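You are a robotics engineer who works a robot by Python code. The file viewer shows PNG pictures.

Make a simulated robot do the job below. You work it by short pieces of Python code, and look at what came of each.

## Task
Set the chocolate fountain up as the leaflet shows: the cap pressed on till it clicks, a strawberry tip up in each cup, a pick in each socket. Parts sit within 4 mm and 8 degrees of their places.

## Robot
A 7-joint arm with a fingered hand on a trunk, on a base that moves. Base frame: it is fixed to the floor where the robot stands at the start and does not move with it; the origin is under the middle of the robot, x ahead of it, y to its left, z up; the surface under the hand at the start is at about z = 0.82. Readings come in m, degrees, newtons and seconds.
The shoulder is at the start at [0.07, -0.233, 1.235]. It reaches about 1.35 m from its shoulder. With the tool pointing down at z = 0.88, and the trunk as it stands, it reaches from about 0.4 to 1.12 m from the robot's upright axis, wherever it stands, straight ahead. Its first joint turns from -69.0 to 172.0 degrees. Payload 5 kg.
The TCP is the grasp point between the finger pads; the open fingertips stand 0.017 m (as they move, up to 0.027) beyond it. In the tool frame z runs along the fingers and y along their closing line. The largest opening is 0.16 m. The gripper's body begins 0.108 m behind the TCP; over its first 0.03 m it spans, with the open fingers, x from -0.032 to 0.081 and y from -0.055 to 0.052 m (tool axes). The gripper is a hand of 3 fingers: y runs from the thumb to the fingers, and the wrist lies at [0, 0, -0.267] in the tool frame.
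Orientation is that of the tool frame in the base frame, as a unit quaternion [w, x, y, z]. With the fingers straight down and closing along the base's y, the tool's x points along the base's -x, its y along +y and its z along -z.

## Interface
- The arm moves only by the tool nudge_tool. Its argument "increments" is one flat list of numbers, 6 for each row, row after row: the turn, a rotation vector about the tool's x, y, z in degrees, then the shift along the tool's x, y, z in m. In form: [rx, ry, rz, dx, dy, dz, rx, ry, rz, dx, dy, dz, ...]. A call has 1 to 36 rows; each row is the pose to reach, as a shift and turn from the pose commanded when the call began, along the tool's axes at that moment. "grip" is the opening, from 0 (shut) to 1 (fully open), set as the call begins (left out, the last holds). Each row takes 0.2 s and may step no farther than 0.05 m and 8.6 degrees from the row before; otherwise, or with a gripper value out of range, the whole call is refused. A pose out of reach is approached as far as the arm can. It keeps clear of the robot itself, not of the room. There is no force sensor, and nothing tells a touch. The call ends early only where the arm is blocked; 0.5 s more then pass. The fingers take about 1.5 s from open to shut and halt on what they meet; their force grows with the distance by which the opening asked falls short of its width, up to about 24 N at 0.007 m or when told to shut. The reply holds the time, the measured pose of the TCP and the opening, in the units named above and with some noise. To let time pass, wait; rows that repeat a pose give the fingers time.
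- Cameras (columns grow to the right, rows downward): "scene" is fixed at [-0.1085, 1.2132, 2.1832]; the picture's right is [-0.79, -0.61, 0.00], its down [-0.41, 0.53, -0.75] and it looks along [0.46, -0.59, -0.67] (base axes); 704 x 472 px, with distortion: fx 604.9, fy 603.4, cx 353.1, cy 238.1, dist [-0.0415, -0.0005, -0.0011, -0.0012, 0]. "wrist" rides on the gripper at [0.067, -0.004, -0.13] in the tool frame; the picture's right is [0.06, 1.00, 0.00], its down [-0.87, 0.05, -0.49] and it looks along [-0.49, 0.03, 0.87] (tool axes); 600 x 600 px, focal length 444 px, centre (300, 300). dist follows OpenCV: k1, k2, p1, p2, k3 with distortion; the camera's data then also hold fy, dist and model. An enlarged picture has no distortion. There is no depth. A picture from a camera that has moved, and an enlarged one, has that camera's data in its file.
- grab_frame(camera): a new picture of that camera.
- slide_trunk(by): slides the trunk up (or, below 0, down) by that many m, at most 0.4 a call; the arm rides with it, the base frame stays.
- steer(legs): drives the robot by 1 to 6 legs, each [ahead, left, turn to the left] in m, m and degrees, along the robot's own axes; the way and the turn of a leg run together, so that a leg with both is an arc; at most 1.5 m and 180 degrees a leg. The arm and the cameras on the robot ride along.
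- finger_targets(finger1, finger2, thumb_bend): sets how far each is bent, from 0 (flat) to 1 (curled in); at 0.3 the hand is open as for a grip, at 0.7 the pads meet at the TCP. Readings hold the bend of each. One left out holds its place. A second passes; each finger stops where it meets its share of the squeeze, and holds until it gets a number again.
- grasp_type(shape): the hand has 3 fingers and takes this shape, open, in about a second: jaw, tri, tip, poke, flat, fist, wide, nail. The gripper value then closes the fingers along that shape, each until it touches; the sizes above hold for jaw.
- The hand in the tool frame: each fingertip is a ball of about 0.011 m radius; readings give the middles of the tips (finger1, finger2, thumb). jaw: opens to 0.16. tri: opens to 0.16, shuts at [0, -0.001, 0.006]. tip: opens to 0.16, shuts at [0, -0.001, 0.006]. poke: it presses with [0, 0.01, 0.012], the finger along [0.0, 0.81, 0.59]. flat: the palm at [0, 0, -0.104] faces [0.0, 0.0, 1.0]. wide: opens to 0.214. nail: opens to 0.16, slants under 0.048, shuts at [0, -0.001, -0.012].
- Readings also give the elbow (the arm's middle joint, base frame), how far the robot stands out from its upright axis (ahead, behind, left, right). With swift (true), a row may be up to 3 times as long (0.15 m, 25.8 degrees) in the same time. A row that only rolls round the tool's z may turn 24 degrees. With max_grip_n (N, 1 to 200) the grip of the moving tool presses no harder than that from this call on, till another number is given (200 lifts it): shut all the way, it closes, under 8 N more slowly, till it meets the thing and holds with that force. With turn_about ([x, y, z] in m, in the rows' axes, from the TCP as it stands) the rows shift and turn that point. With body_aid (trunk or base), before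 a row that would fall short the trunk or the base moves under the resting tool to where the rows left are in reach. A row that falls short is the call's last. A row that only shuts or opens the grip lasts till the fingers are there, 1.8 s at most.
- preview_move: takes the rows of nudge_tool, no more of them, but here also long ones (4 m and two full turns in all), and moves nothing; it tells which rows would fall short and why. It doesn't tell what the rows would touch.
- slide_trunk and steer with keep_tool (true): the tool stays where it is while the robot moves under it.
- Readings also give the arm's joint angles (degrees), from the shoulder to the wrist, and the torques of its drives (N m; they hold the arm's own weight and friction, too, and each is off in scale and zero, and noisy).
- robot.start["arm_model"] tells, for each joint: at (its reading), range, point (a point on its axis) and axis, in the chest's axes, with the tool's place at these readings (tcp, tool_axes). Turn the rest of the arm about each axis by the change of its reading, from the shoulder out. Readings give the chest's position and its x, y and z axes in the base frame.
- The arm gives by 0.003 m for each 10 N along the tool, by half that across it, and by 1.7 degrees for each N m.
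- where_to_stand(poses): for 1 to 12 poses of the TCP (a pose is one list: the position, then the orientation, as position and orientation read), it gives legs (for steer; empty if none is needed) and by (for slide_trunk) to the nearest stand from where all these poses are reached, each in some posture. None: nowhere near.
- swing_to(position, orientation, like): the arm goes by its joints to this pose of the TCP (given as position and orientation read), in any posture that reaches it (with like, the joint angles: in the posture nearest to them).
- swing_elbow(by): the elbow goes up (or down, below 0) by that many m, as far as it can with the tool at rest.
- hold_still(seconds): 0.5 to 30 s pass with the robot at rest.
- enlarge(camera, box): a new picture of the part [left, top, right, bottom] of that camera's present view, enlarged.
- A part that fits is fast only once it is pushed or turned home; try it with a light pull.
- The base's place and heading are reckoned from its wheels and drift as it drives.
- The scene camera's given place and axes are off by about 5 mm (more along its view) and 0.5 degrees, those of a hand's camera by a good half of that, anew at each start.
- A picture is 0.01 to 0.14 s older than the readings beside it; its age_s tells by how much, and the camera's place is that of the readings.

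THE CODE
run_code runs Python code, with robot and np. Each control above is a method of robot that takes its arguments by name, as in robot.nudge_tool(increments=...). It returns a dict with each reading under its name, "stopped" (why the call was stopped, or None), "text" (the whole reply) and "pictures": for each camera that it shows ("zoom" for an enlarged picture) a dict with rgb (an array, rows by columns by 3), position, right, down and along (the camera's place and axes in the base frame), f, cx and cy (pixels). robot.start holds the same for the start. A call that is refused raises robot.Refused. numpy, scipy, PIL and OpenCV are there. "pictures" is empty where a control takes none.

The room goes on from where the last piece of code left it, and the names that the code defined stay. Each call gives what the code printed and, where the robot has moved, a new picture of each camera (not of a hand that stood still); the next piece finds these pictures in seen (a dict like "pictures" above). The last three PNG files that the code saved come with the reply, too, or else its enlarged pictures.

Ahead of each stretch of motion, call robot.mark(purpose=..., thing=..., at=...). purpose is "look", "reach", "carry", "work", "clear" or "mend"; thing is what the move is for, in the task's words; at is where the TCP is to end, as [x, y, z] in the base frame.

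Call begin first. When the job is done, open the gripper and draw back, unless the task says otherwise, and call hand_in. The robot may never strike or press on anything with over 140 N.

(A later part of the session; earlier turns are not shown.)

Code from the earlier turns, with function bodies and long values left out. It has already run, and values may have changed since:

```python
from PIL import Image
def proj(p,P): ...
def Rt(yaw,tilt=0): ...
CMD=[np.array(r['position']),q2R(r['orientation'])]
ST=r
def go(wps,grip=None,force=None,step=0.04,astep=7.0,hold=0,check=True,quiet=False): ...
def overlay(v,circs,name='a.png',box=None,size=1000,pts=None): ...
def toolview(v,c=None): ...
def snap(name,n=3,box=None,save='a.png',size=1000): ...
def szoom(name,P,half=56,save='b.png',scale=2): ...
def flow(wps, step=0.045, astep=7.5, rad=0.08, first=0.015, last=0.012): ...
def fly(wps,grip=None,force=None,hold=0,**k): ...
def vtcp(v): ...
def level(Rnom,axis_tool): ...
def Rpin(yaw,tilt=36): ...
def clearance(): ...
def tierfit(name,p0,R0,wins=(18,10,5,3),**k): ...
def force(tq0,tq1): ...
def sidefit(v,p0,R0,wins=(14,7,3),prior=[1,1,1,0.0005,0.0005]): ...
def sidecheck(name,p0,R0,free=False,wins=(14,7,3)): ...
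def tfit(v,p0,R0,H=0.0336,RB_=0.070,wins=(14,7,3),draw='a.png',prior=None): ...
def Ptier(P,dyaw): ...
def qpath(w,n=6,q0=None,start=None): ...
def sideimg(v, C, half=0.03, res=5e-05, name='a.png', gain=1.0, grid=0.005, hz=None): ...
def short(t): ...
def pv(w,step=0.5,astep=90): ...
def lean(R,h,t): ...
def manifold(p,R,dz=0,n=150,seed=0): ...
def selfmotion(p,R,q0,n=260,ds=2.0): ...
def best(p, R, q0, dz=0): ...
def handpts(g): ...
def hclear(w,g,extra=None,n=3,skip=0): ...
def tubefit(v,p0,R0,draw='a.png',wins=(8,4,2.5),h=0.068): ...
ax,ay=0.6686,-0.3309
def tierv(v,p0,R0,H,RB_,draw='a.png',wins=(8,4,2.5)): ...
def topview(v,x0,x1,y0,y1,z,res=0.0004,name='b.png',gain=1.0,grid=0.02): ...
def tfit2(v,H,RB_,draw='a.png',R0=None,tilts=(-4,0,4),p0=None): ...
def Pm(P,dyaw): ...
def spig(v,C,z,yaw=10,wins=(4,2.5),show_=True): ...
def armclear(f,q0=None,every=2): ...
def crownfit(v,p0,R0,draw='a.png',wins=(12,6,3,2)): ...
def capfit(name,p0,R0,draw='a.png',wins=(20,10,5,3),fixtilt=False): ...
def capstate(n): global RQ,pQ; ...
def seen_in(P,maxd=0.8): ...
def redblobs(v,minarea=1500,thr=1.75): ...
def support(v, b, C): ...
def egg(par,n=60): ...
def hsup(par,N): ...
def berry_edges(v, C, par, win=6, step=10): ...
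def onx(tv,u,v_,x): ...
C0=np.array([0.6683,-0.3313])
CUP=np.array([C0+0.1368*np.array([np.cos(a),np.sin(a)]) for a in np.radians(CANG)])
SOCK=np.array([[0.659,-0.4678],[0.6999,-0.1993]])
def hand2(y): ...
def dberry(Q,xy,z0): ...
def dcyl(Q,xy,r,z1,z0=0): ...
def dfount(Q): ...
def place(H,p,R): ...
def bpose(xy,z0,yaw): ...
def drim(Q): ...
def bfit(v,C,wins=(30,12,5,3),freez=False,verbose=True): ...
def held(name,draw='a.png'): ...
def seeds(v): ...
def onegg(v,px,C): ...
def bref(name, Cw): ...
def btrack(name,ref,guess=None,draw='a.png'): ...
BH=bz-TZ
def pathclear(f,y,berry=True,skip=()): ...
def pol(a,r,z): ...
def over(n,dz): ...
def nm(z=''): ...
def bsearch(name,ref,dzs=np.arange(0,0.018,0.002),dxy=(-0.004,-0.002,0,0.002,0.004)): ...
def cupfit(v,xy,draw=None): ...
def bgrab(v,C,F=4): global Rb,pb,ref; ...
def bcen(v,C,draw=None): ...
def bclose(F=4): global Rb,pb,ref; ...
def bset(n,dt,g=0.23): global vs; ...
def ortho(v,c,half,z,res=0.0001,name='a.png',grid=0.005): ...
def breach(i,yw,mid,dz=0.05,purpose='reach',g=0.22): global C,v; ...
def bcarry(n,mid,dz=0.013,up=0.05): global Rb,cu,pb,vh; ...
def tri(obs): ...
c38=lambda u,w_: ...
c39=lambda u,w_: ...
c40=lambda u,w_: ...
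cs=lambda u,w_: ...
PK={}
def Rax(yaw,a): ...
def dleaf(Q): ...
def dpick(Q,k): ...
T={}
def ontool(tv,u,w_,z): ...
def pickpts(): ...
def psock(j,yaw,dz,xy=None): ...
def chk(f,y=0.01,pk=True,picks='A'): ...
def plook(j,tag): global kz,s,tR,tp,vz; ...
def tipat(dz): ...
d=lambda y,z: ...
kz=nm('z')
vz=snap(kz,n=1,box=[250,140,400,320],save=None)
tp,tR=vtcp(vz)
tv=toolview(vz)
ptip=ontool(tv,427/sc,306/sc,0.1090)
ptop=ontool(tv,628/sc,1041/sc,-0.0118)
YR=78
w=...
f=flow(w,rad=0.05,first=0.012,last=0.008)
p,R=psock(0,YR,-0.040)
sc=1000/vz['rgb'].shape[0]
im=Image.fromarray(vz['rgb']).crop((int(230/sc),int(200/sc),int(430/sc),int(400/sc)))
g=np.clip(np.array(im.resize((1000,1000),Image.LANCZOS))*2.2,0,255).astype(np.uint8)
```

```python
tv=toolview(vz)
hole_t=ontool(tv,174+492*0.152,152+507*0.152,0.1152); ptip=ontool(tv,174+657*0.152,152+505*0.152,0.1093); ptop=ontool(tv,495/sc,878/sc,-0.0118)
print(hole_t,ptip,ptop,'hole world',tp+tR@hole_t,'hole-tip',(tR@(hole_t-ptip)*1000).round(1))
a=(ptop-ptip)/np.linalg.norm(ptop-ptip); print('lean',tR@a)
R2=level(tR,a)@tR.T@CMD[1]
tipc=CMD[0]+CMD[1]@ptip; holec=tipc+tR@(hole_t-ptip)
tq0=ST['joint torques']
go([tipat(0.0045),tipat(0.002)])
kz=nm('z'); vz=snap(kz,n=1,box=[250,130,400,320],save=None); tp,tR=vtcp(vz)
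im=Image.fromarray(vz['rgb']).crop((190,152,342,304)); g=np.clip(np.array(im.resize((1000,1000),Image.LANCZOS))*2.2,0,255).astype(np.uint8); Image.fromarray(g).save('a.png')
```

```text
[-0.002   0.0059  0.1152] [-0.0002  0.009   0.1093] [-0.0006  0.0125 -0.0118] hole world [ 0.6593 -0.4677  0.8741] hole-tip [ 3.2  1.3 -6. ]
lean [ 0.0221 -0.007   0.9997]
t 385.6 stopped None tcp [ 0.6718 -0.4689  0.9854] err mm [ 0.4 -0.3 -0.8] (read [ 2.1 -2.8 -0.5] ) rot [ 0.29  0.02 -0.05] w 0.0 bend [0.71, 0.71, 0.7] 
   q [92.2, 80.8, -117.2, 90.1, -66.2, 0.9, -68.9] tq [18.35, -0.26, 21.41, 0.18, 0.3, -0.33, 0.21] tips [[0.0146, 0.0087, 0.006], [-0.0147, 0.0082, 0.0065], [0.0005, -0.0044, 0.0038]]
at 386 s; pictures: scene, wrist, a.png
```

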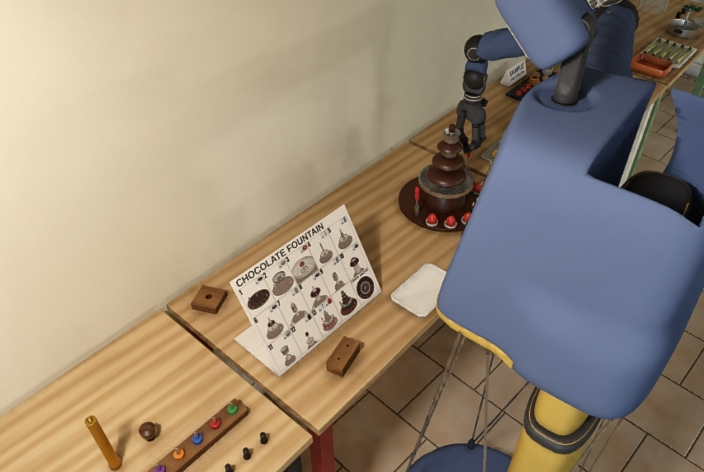

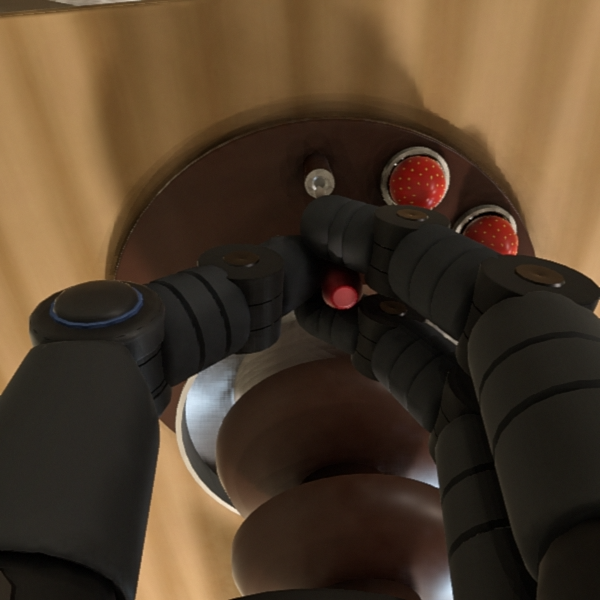

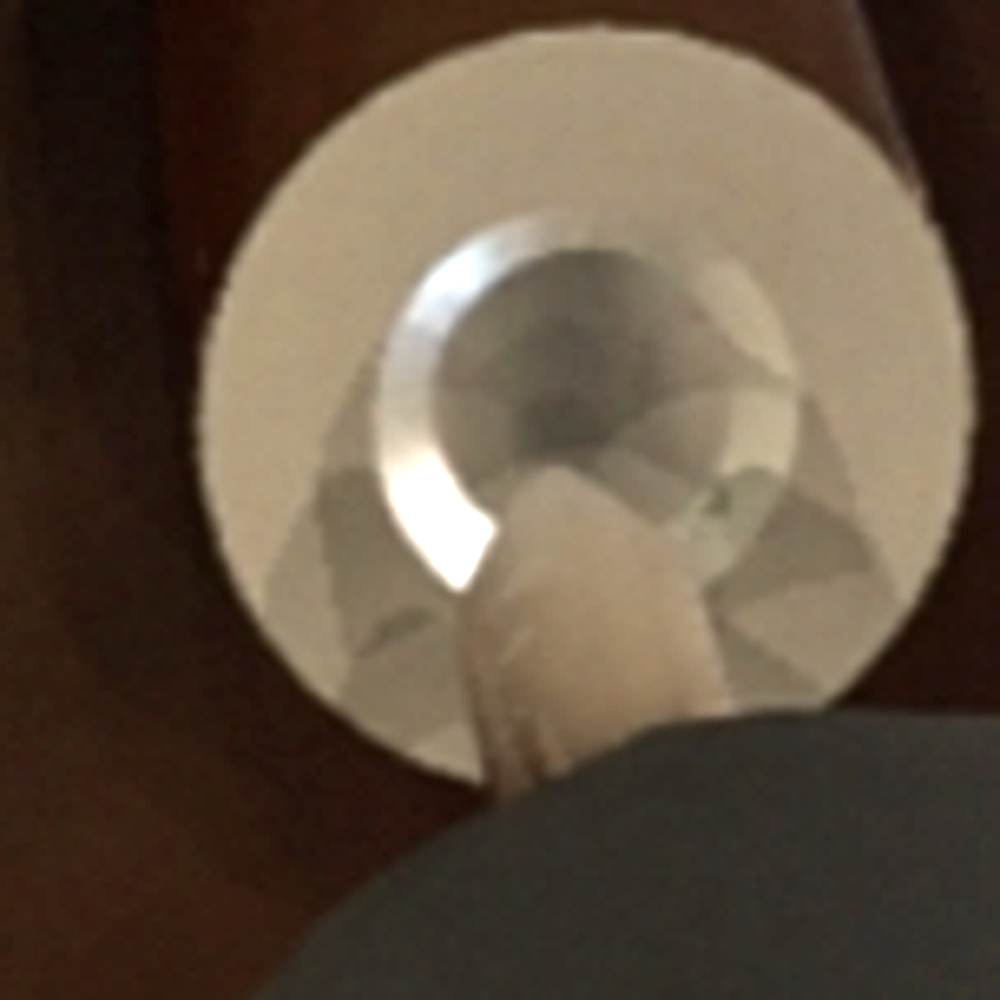

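```python
tv=toolview(vz)
h_=ontool(tv,190+587*0.152,152+410*0.152,0.1115); t_=ontool(tv,190+553*0.152,152+503*0.152,0.1093); dd=tR@(h_-t_); print(dd)
holec=holec+np.r_[dd[:2]*0.85,0]
tq0=ST['joint torques']
go([tipat(0.0005),tipat(-0.003),tipat(-0.008),tipat(-0.012)])
print('force',force(tq0,ST['joint torques']).round(1))
plook(0,'sR2')
im=Image.fromarray(vz['rgb']); g=np.clip(np.array(im.resize((900,1140),Image.LANCZOS))*2.0,0,255).astype(np.uint8); Image.fromarray(g).save('a.png')
```

```text
[-0.001  -0.0012 -0.0022]
t 386.9 stopped None tcp [ 0.6694 -0.4725  0.9707] err mm [-1.1 -2.9 -1.5] (read [ 0.4 -0.6 -0.5] ) rot [ 0.18 -0.05  0.03] w 0.0 bend [0.71, 0.71, 0.7] 
   q [90.8, 80.5, -117.4, 89.5, -64.6, 0.9, -69.1] tq [18.46, 0.89, 21.42, 0.44, 0.37, -0.28, 0.16] tips [[0.0146, 0.0087, 0.006], [-0.0147, 0.0082, 0.0065], [0.0005, -0.0044, 0.0038]]
force [ 1.4  0.1 -1.8]
at 387 s; pictures: scene, wrist, b.png, a.png
```

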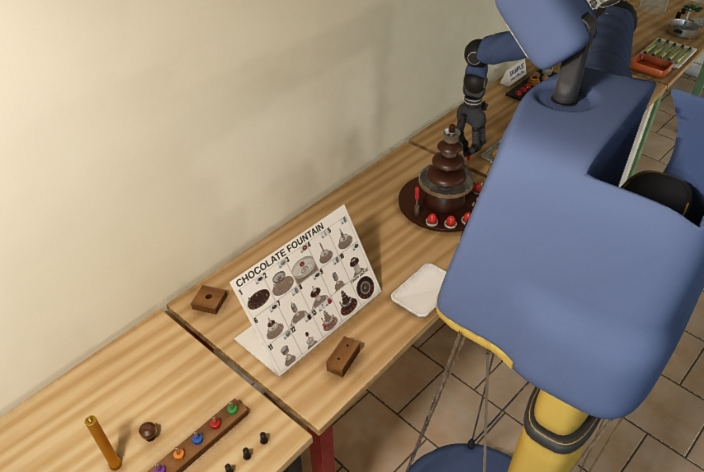

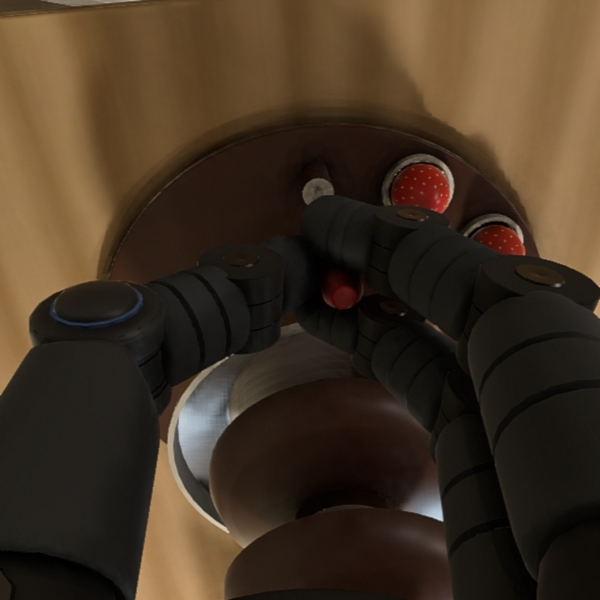

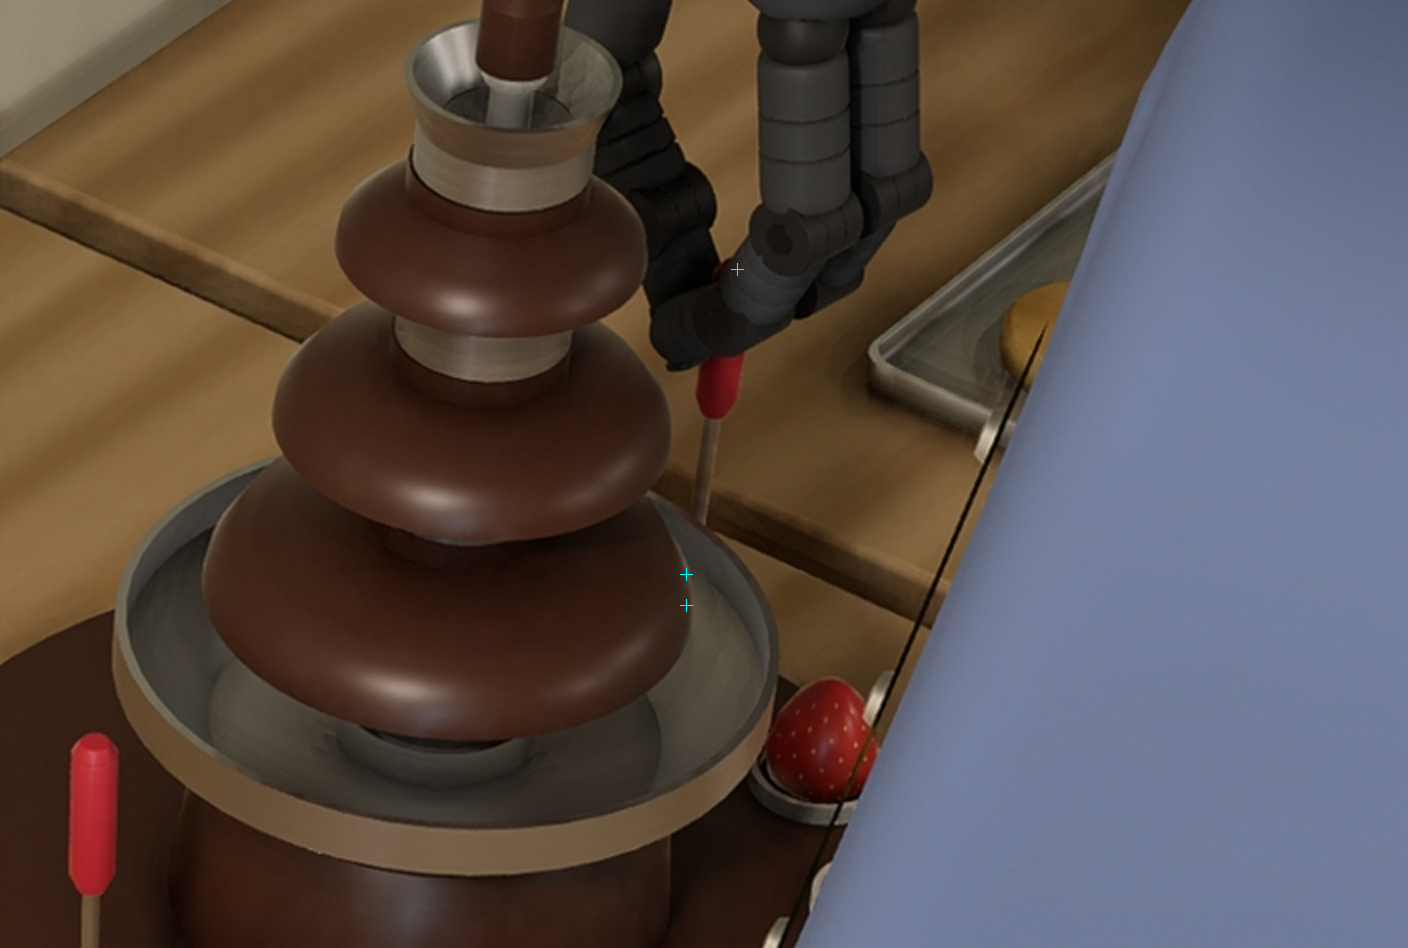

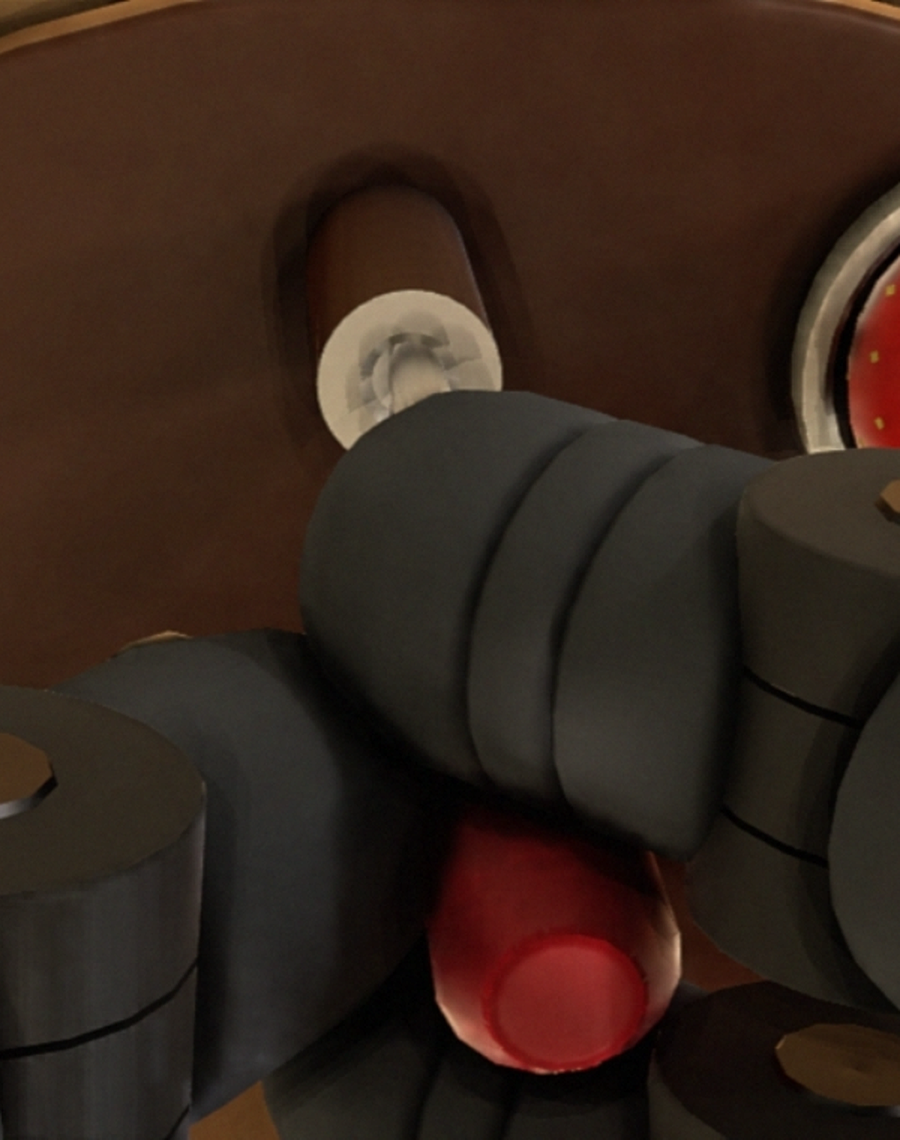

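```python
tq0=ST['joint torques']
go([tipat(-0.020),tipat(-0.028),tipat(-0.034),tipat(-0.038),tipat(-0.040)])
print('force',force(tq0,ST['joint torques']).round(1))
plook(0,'sR3')
im=Image.fromarray(vz['rgb']); g=np.clip(np.array(im.resize((900,1140),Image.LANCZOS))*2.0,0,255).astype(np.uint8); Image.fromarray(g).save('a.png')
```

```text
t 388.4 stopped None tcp [ 0.6708 -0.4706  0.9438] err mm [ 0.4 -1.1 -0.4] (read [-0.5 -0.4 -0.8] ) rot [ 0.35  0.07 -0.13] w 0.0 bend [0.71, 0.71, 0.7] 
   q [87.9, 79.1, -117.8, 88.1, -61.4, 1.2, -69.0] tq [19.98, 3.74, 20.77, 0.38, 0.37, -0.33, 0.22] tips [[0.0146, 0.0087, 0.006], [-0.0147, 0.0082, 0.0065], [0.0005, -0.0044, 0.0038]]
force [ 3.1  1.1 -5.3]
at 388 s; pictures: scene, wrist, b.png, a.png
```

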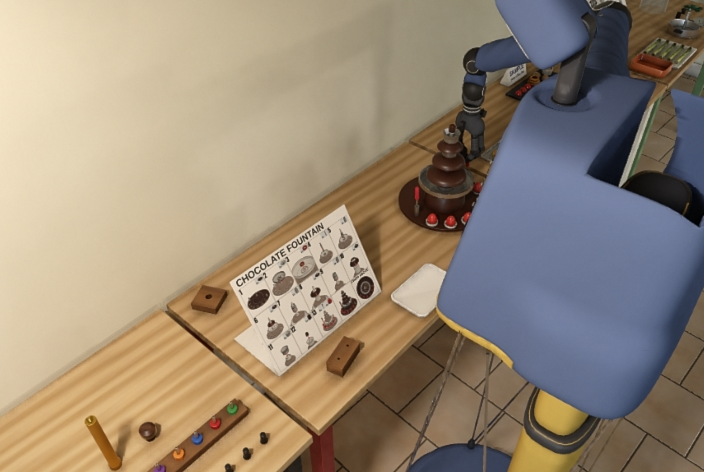

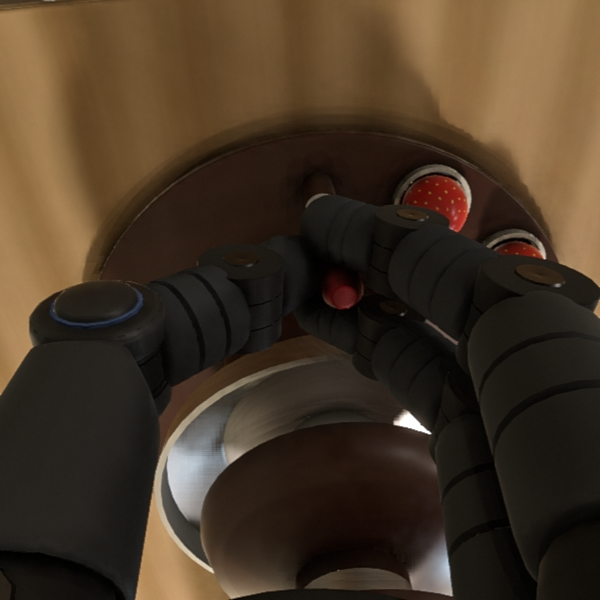

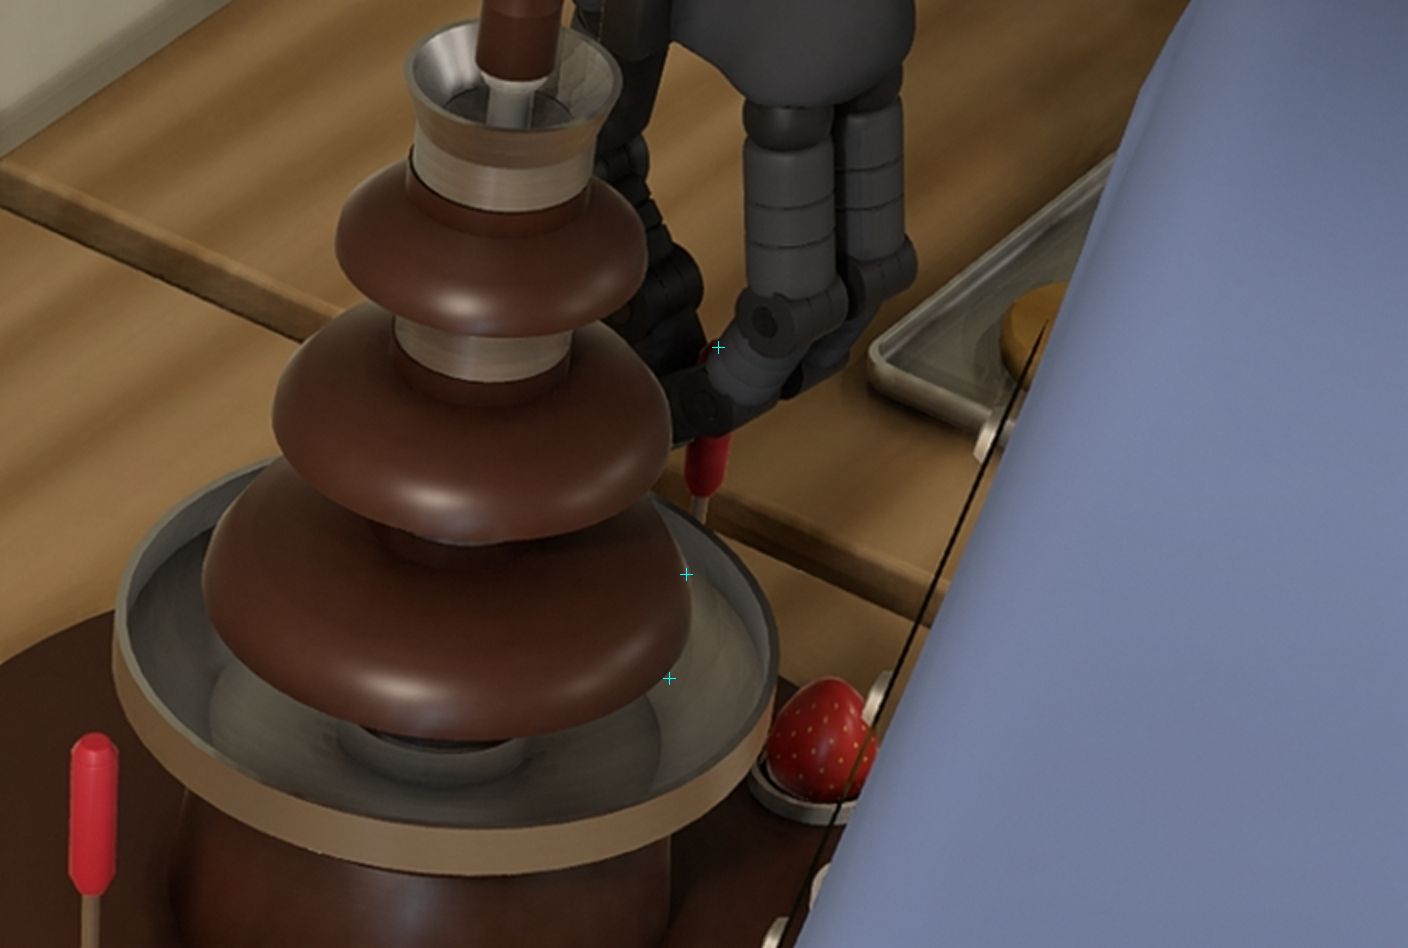

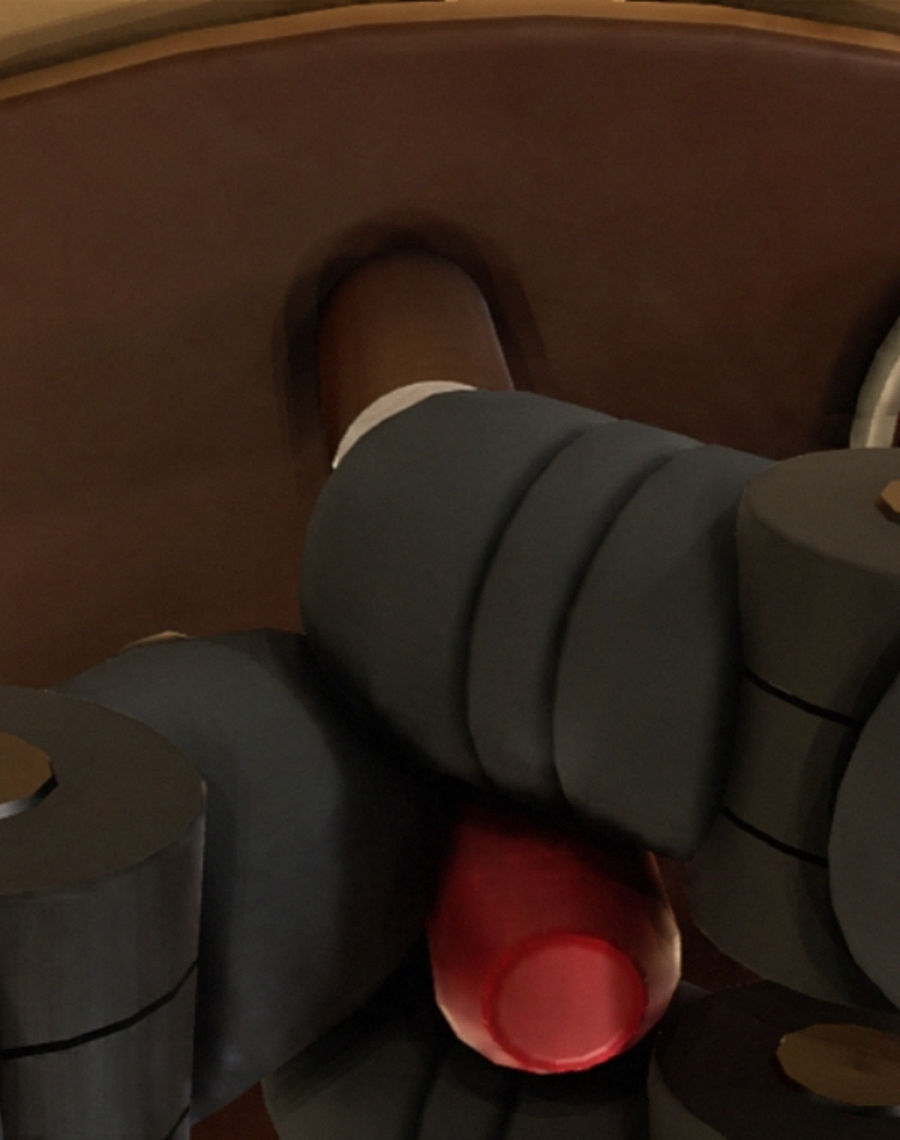

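```python
R=CMD[1]; p=CMD[0].copy()
robot.mark(purpose='clear',thing='pick',at=list(map(float,p+[0,0,0.06])))
go([(p-[0,0,0.0005],R),(p-[0,0,0.001],R),(p-[0,0,0.001],R),(p-[0,0,0.001]+R[:,1]*0.003,R),(p-[0,0,0.001]+R[:,1]*0.007,R)],grip=0.21)
plook(0,'sR4')
im=Image.fromarray(vz['rgb']); g=np.clip(np.array(im.resize((900,1140),Image.LANCZOS))*2.0,0,255).astype(np.uint8); Image.fromarray(g).save('a.png')
```

```text
t 390.3 stopped None tcp [ 0.663  -0.4693  0.9428] err mm [-0.6 -1.2 -0.6] (read [ 1.8 -0.6  0.1] ) rot [ 0.16 -0.05  0.04] w 0.0336 bend [0.62, 0.62, 0.62] 
   q [87.8, 79.8, -117.7, 89.0, -61.3, 0.7, -68.9] tq [18.2, 2.7, 20.63, -0.1, 0.36, -0.19, 0.15] tips [[0.0152, 0.0277, 0.0058], [-0.0153, 0.0265, 0.0064], [0.0, -0.0294, 0.005]]
at 390 s; pictures: scene, wrist, b.png, a.png
```

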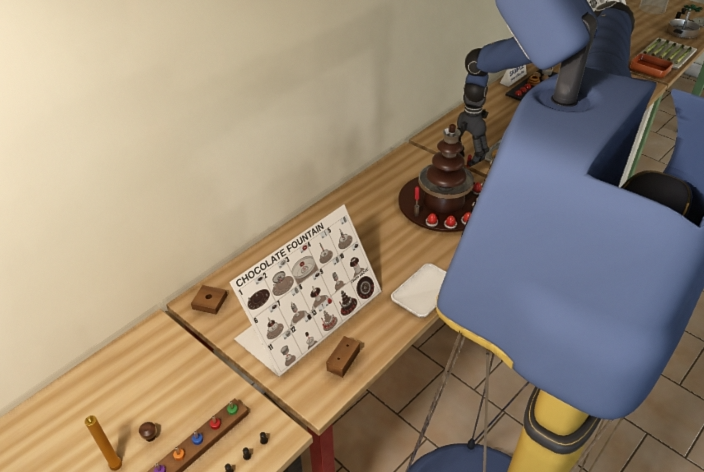

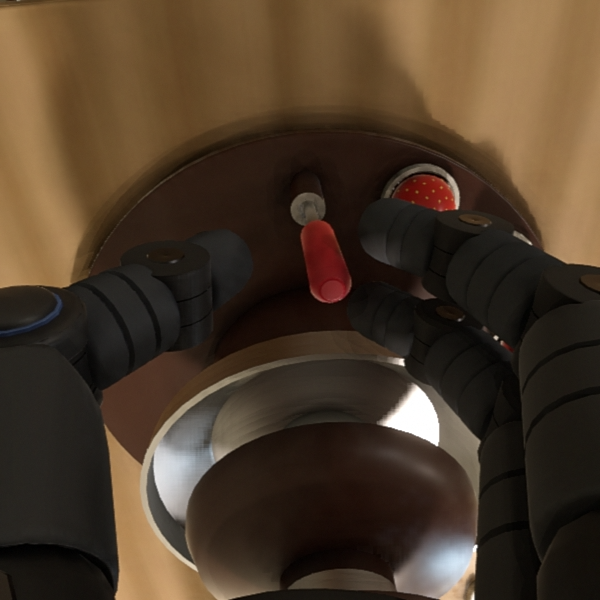

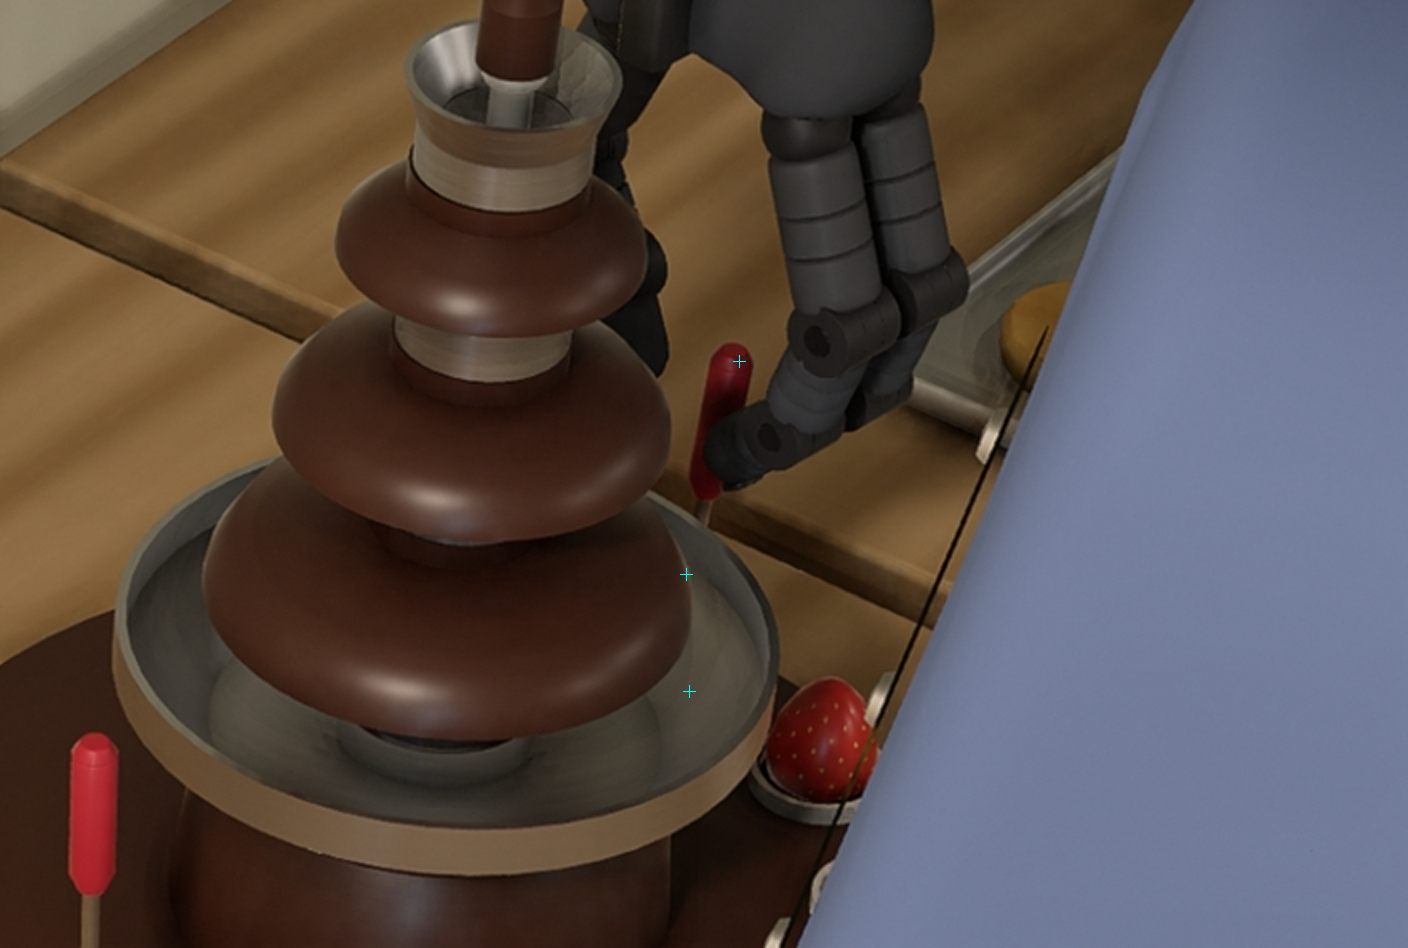

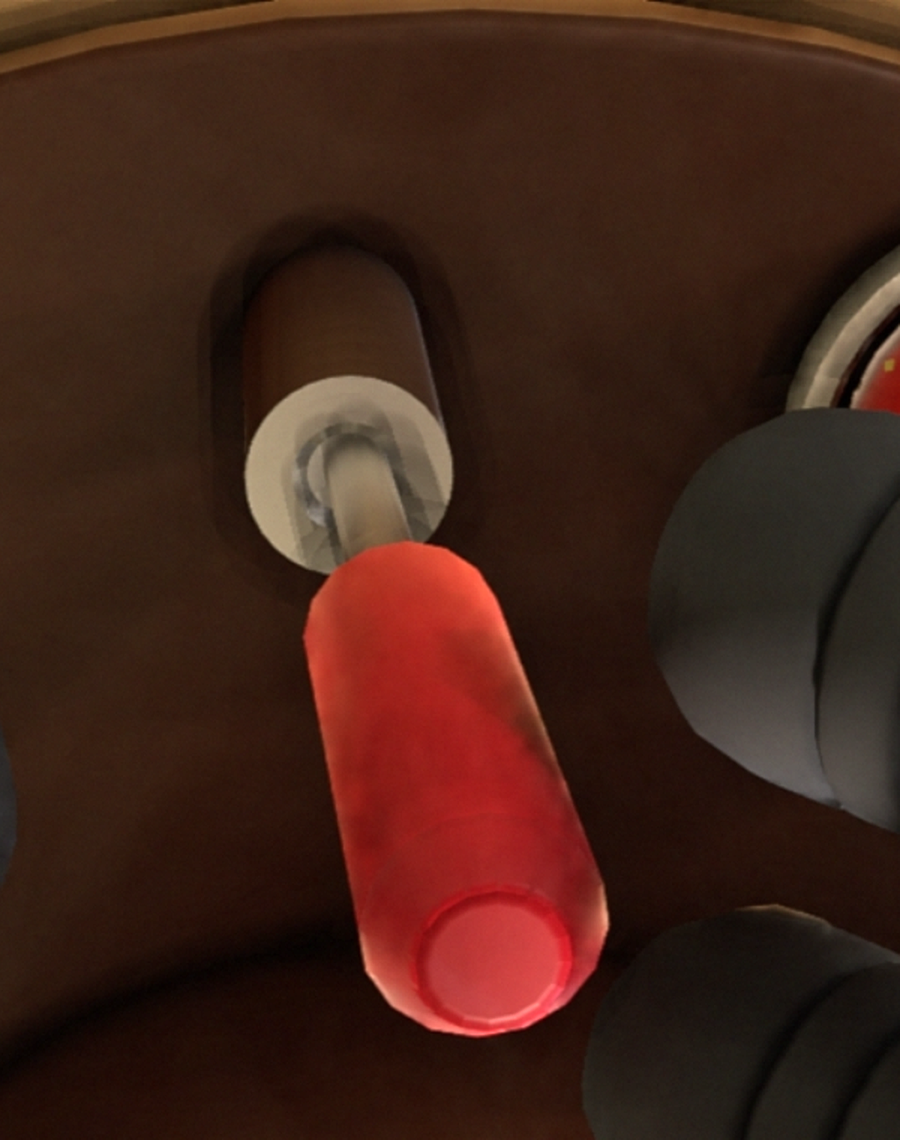

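```python
P,e=tri([(kz,494/1.5,959/1.5),('sR4',733/2,353/2)]); print('top R',P.round(4),e)
PK['holeR']=np.r_[SOCK[0],0.8734]; PK['topR']=P
w1=[(CMD[0]+[0,0,0.055],CMD[1])]
w2=[(pol(255,0.19,1.05),Rt(68,0)),(pol(205,0.245,1.10),Rt(25,0))]
f=flow(w1+w2,rad=0.04,first=0.010,last=0.015); print(len(f)); chk(f,y=0.028,pk=False,picks='LR'); chk(f,y=0.092,pk=False,picks='LR'); print(armclear(f)); print(pv(w1+w2)); qpath(w1+w2); print(ST['stands out'],ST['robot x, y, heading'])
```

```text
top R [ 0.6547 -0.4691  0.9547] [np.float64(0.2), np.float64(0.2)]
11
fount,leaf,pick,berry,sock
[[ 14  29  57  82 104 111 117 129 143 159 173]
 [999 999 999 999 999 999 999 999 999 999 999]
 [  6   9  32  65  92 107 123 147 174 200 220]
 [ 72  89 116 144 166 177 187 195 206 220 231]
 [ 61  79 109 142 168 181 195 214 236 259 276]]
fount,leaf,pick,berry,sock
[[ 31  42  67  96 116 122 129 142 157 174 187]
 [999 999 999 999 999 999 999 999 999 999 999]
 [ 66  69  81  97 110 116 124 139 162 187 205]
 [ 68  87 116 148 170 179 188 202 211 223 233]
 [ 96 110 134 158 177 186 194 208 228 249 265]]
[152. 205. 252. 269. 300. 323.]
every row is in reach | 
    [ 0.664 -0.468  0.998] q [ 53.  82. -71.  90. -74.  -4. -72.] e 0.0 elbow [ 0.27 -0.49  1.49]
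    [ 0.619 -0.515  1.05 ] q [ 31.  89. -47.  93. -74.  -1. -65.] e 0.0 elbow [ 0.21 -0.5   1.53]
    [ 0.446 -0.435  1.1  ] q [ 13. 116. -54. 121. -45.   4.  -8.] e 0.0 elbow [ 0.14 -0.46  1.76]
[0.648, 0.28, 0.28, 0.863] [0.0977, 0.2971, -0.1]
at 390 s; pictures: scene, wrist
```

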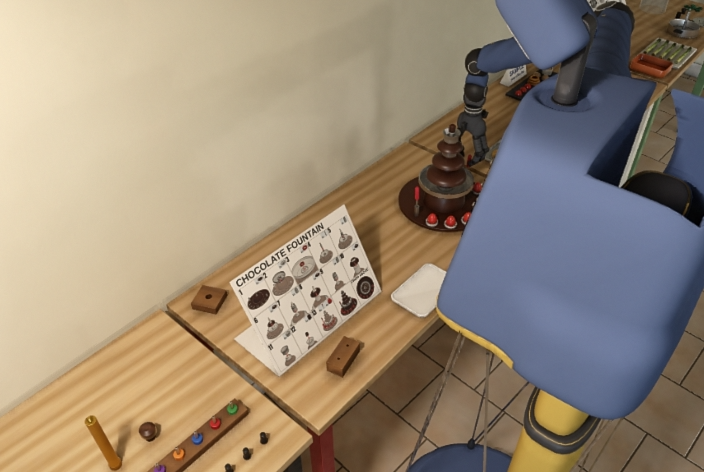

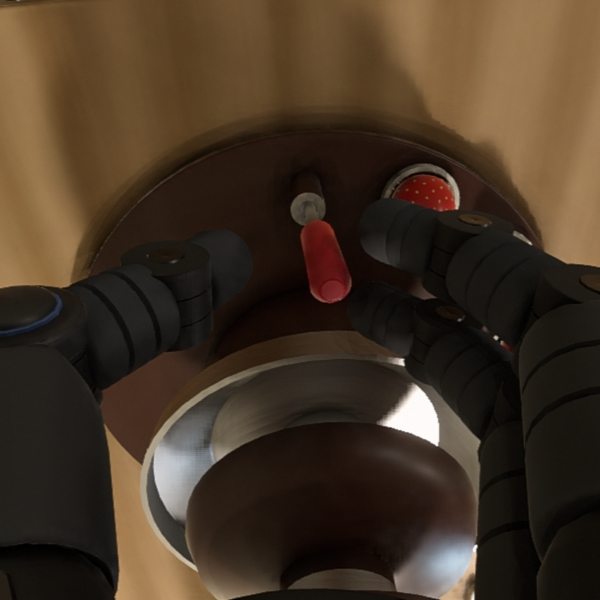

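```python
robot.mark(purpose='clear',thing='pick',at=list(map(float,w2[-1][0])))
fly(w1+w2,grip=1.0,rad=0.04,first=0.010,last=0.015)
vF=snap('wfinal',save='a.png',size=1500)
s=szoom('sF',np.r_[C0,0.97],half=90,save='b.png')
```

```text
t 393.0 stopped None tcp [ 0.4464 -0.4354  1.1004] err mm [ 0.1 -0.5  0.4] (read [ 0.2 -1.8  0.6] ) rot [-0.11 -0.27 -0.16] w 0.1591 bend [0.3, 0.3, 0.3] 
   q [80.3, 107.7, -94.7, 119.6, -76.3, -4.7, -13.8] tq [-3.44, 11.0, 21.27, 2.0, 0.34, -0.29, 0.18] tips [[0.0152, 0.0906, 0.0061], [-0.0147, 0.0901, 0.0058], [-0.0004, -0.0921, 0.0053]]
at 393 s; pictures: scene, wrist, a.png, b.png
```

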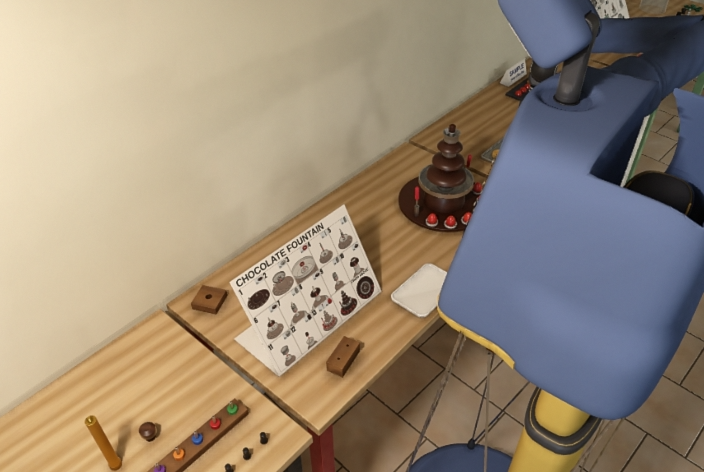

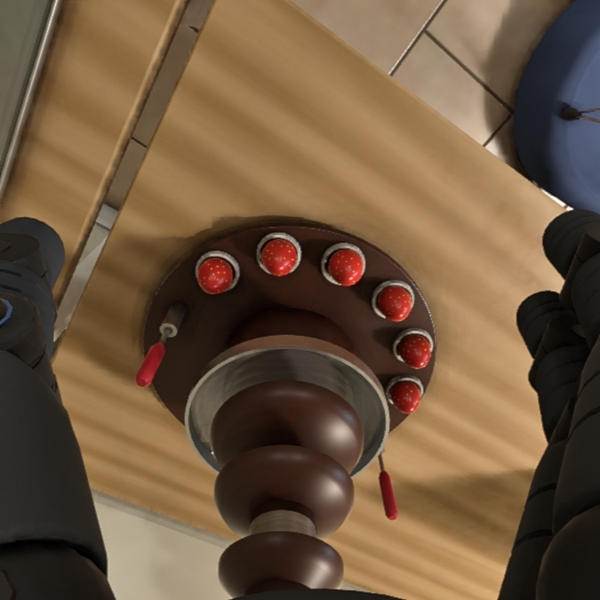

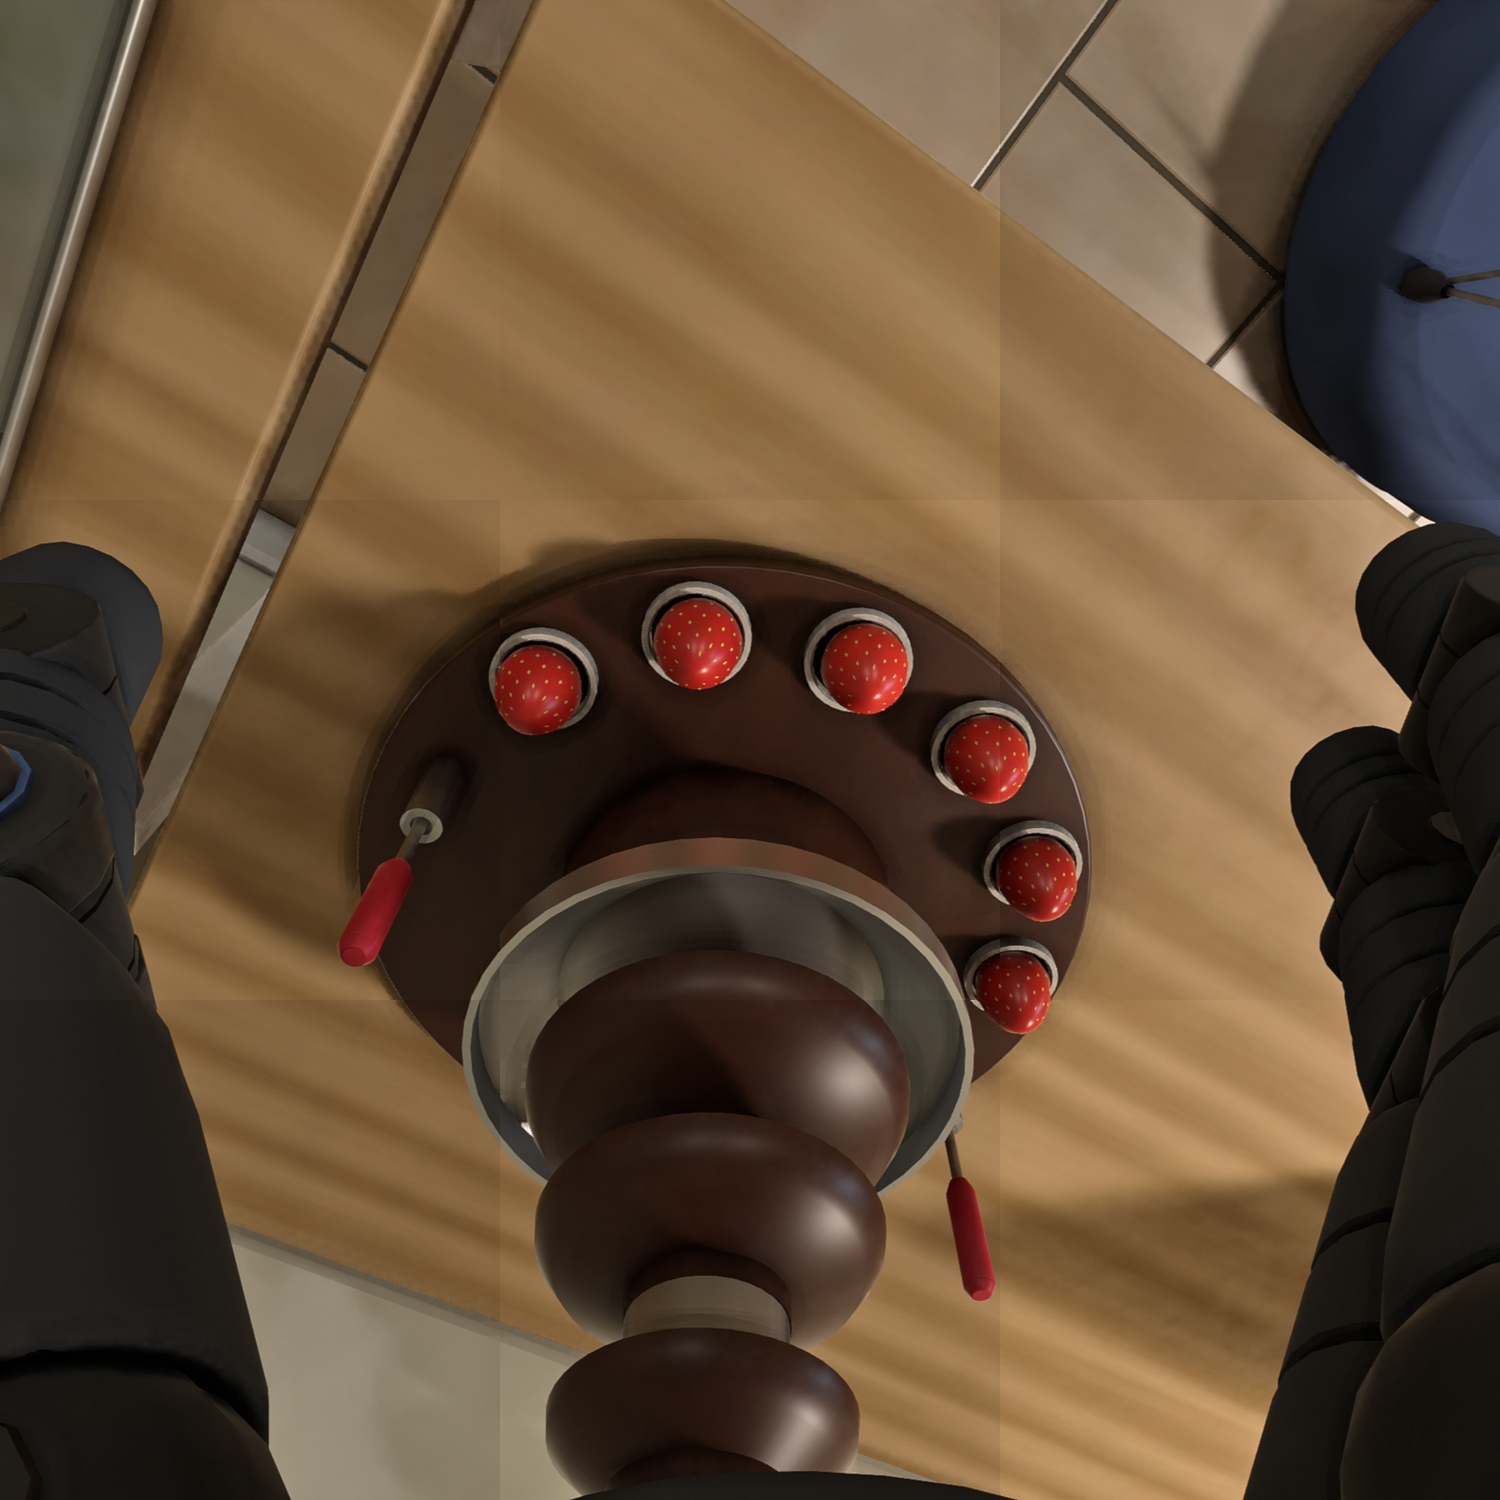

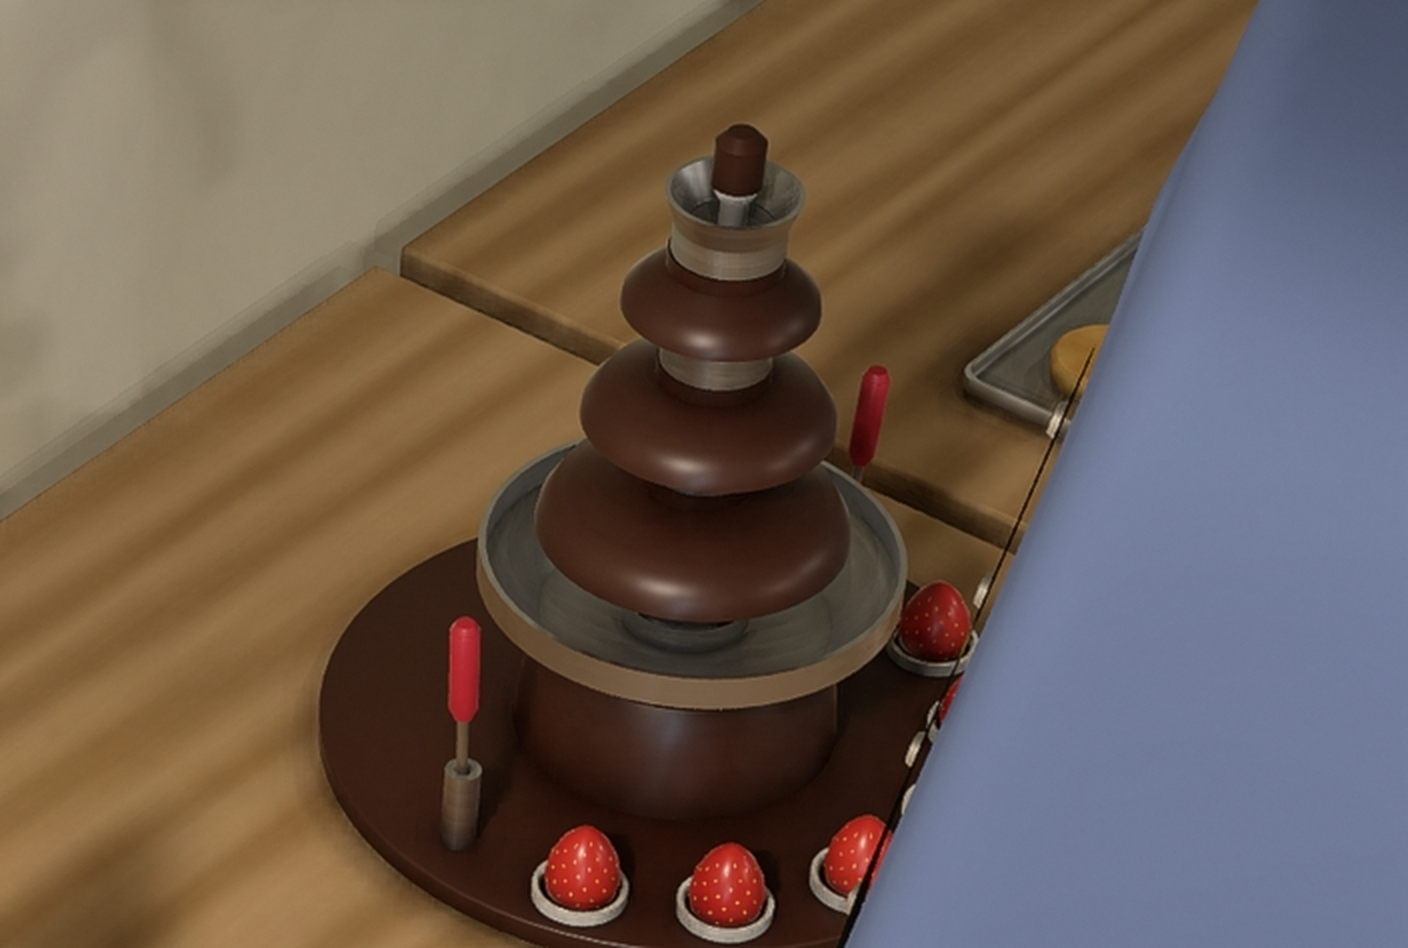

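```python
cs_=[]
for n in range(6):
    vv=snap(nm('z'),n=1,box=[float(x) for x in np.r_[proj(vF,[np.r_[CUP[n],0.845]])[0]/3-50,proj(vF,[np.r_[CUP[n],0.845]])[0]/3+50]],save=None)
    c=cupfit(vv,CUP[n]); P,req=bcen(vv,np.r_[CUP[n],0.8325+BH])
    d=np.r_[c[:2],0.85]-vv['position']; d[2]=0; d/=np.linalg.norm(d)
    print(n,'berry centroid - cup (mm)',((P[:2]+d[:2]*0.0015-c[:2])*1000).round(1))
    overlay(vv,[(c,0.0212),(c+[0,0,0.012],0.0167)],'t.png',size=500,pts=np.array([c+[0,0,0.0362]])); cs_.append(np.array(Image.open('t.png').convert('RGB').resize((500,500))))
Image.fromarray(np.vstack([np.hstack(cs_[:3]),np.hstack(cs_[3:])])).save('a.png')
s=szoom('sF2',np.r_[C0,1.03],half=75,save=None)
overlay(s,[(np.r_[ax,ay,0.927],0.10),(np.r_[ax,ay,1.114],0.029)],'b.png',size=1408,pts=np.array([[ax,ay,1.144]]))
```

```text
cup [ 0.5995 -0.4476  0.8325] 88
0 berry centroid - cup (mm) [-0.5 -1.1]
cup [ 0.5536 -0.4031  0.8325] 91
1 berry centroid - cup (mm) [-0.8  0.6]
cup [ 0.533  -0.3426  0.8325] 78
2 berry centroid - cup (mm) [-2.4  0.9]
cup [ 0.543  -0.2772  0.8325] 71
3 berry centroid - cup (mm) [-1.8 -1.3]
cup [ 0.5806 -0.2256  0.8325] 80
4 berry centroid - cup (mm) [-1.2 -0.7]
cup [ 0.6377 -0.1968  0.8325] 94
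5 berry centroid - cup (mm) [-1.5 -1.9]
at 393 s; pictures: t.png, a.png, b.png
```

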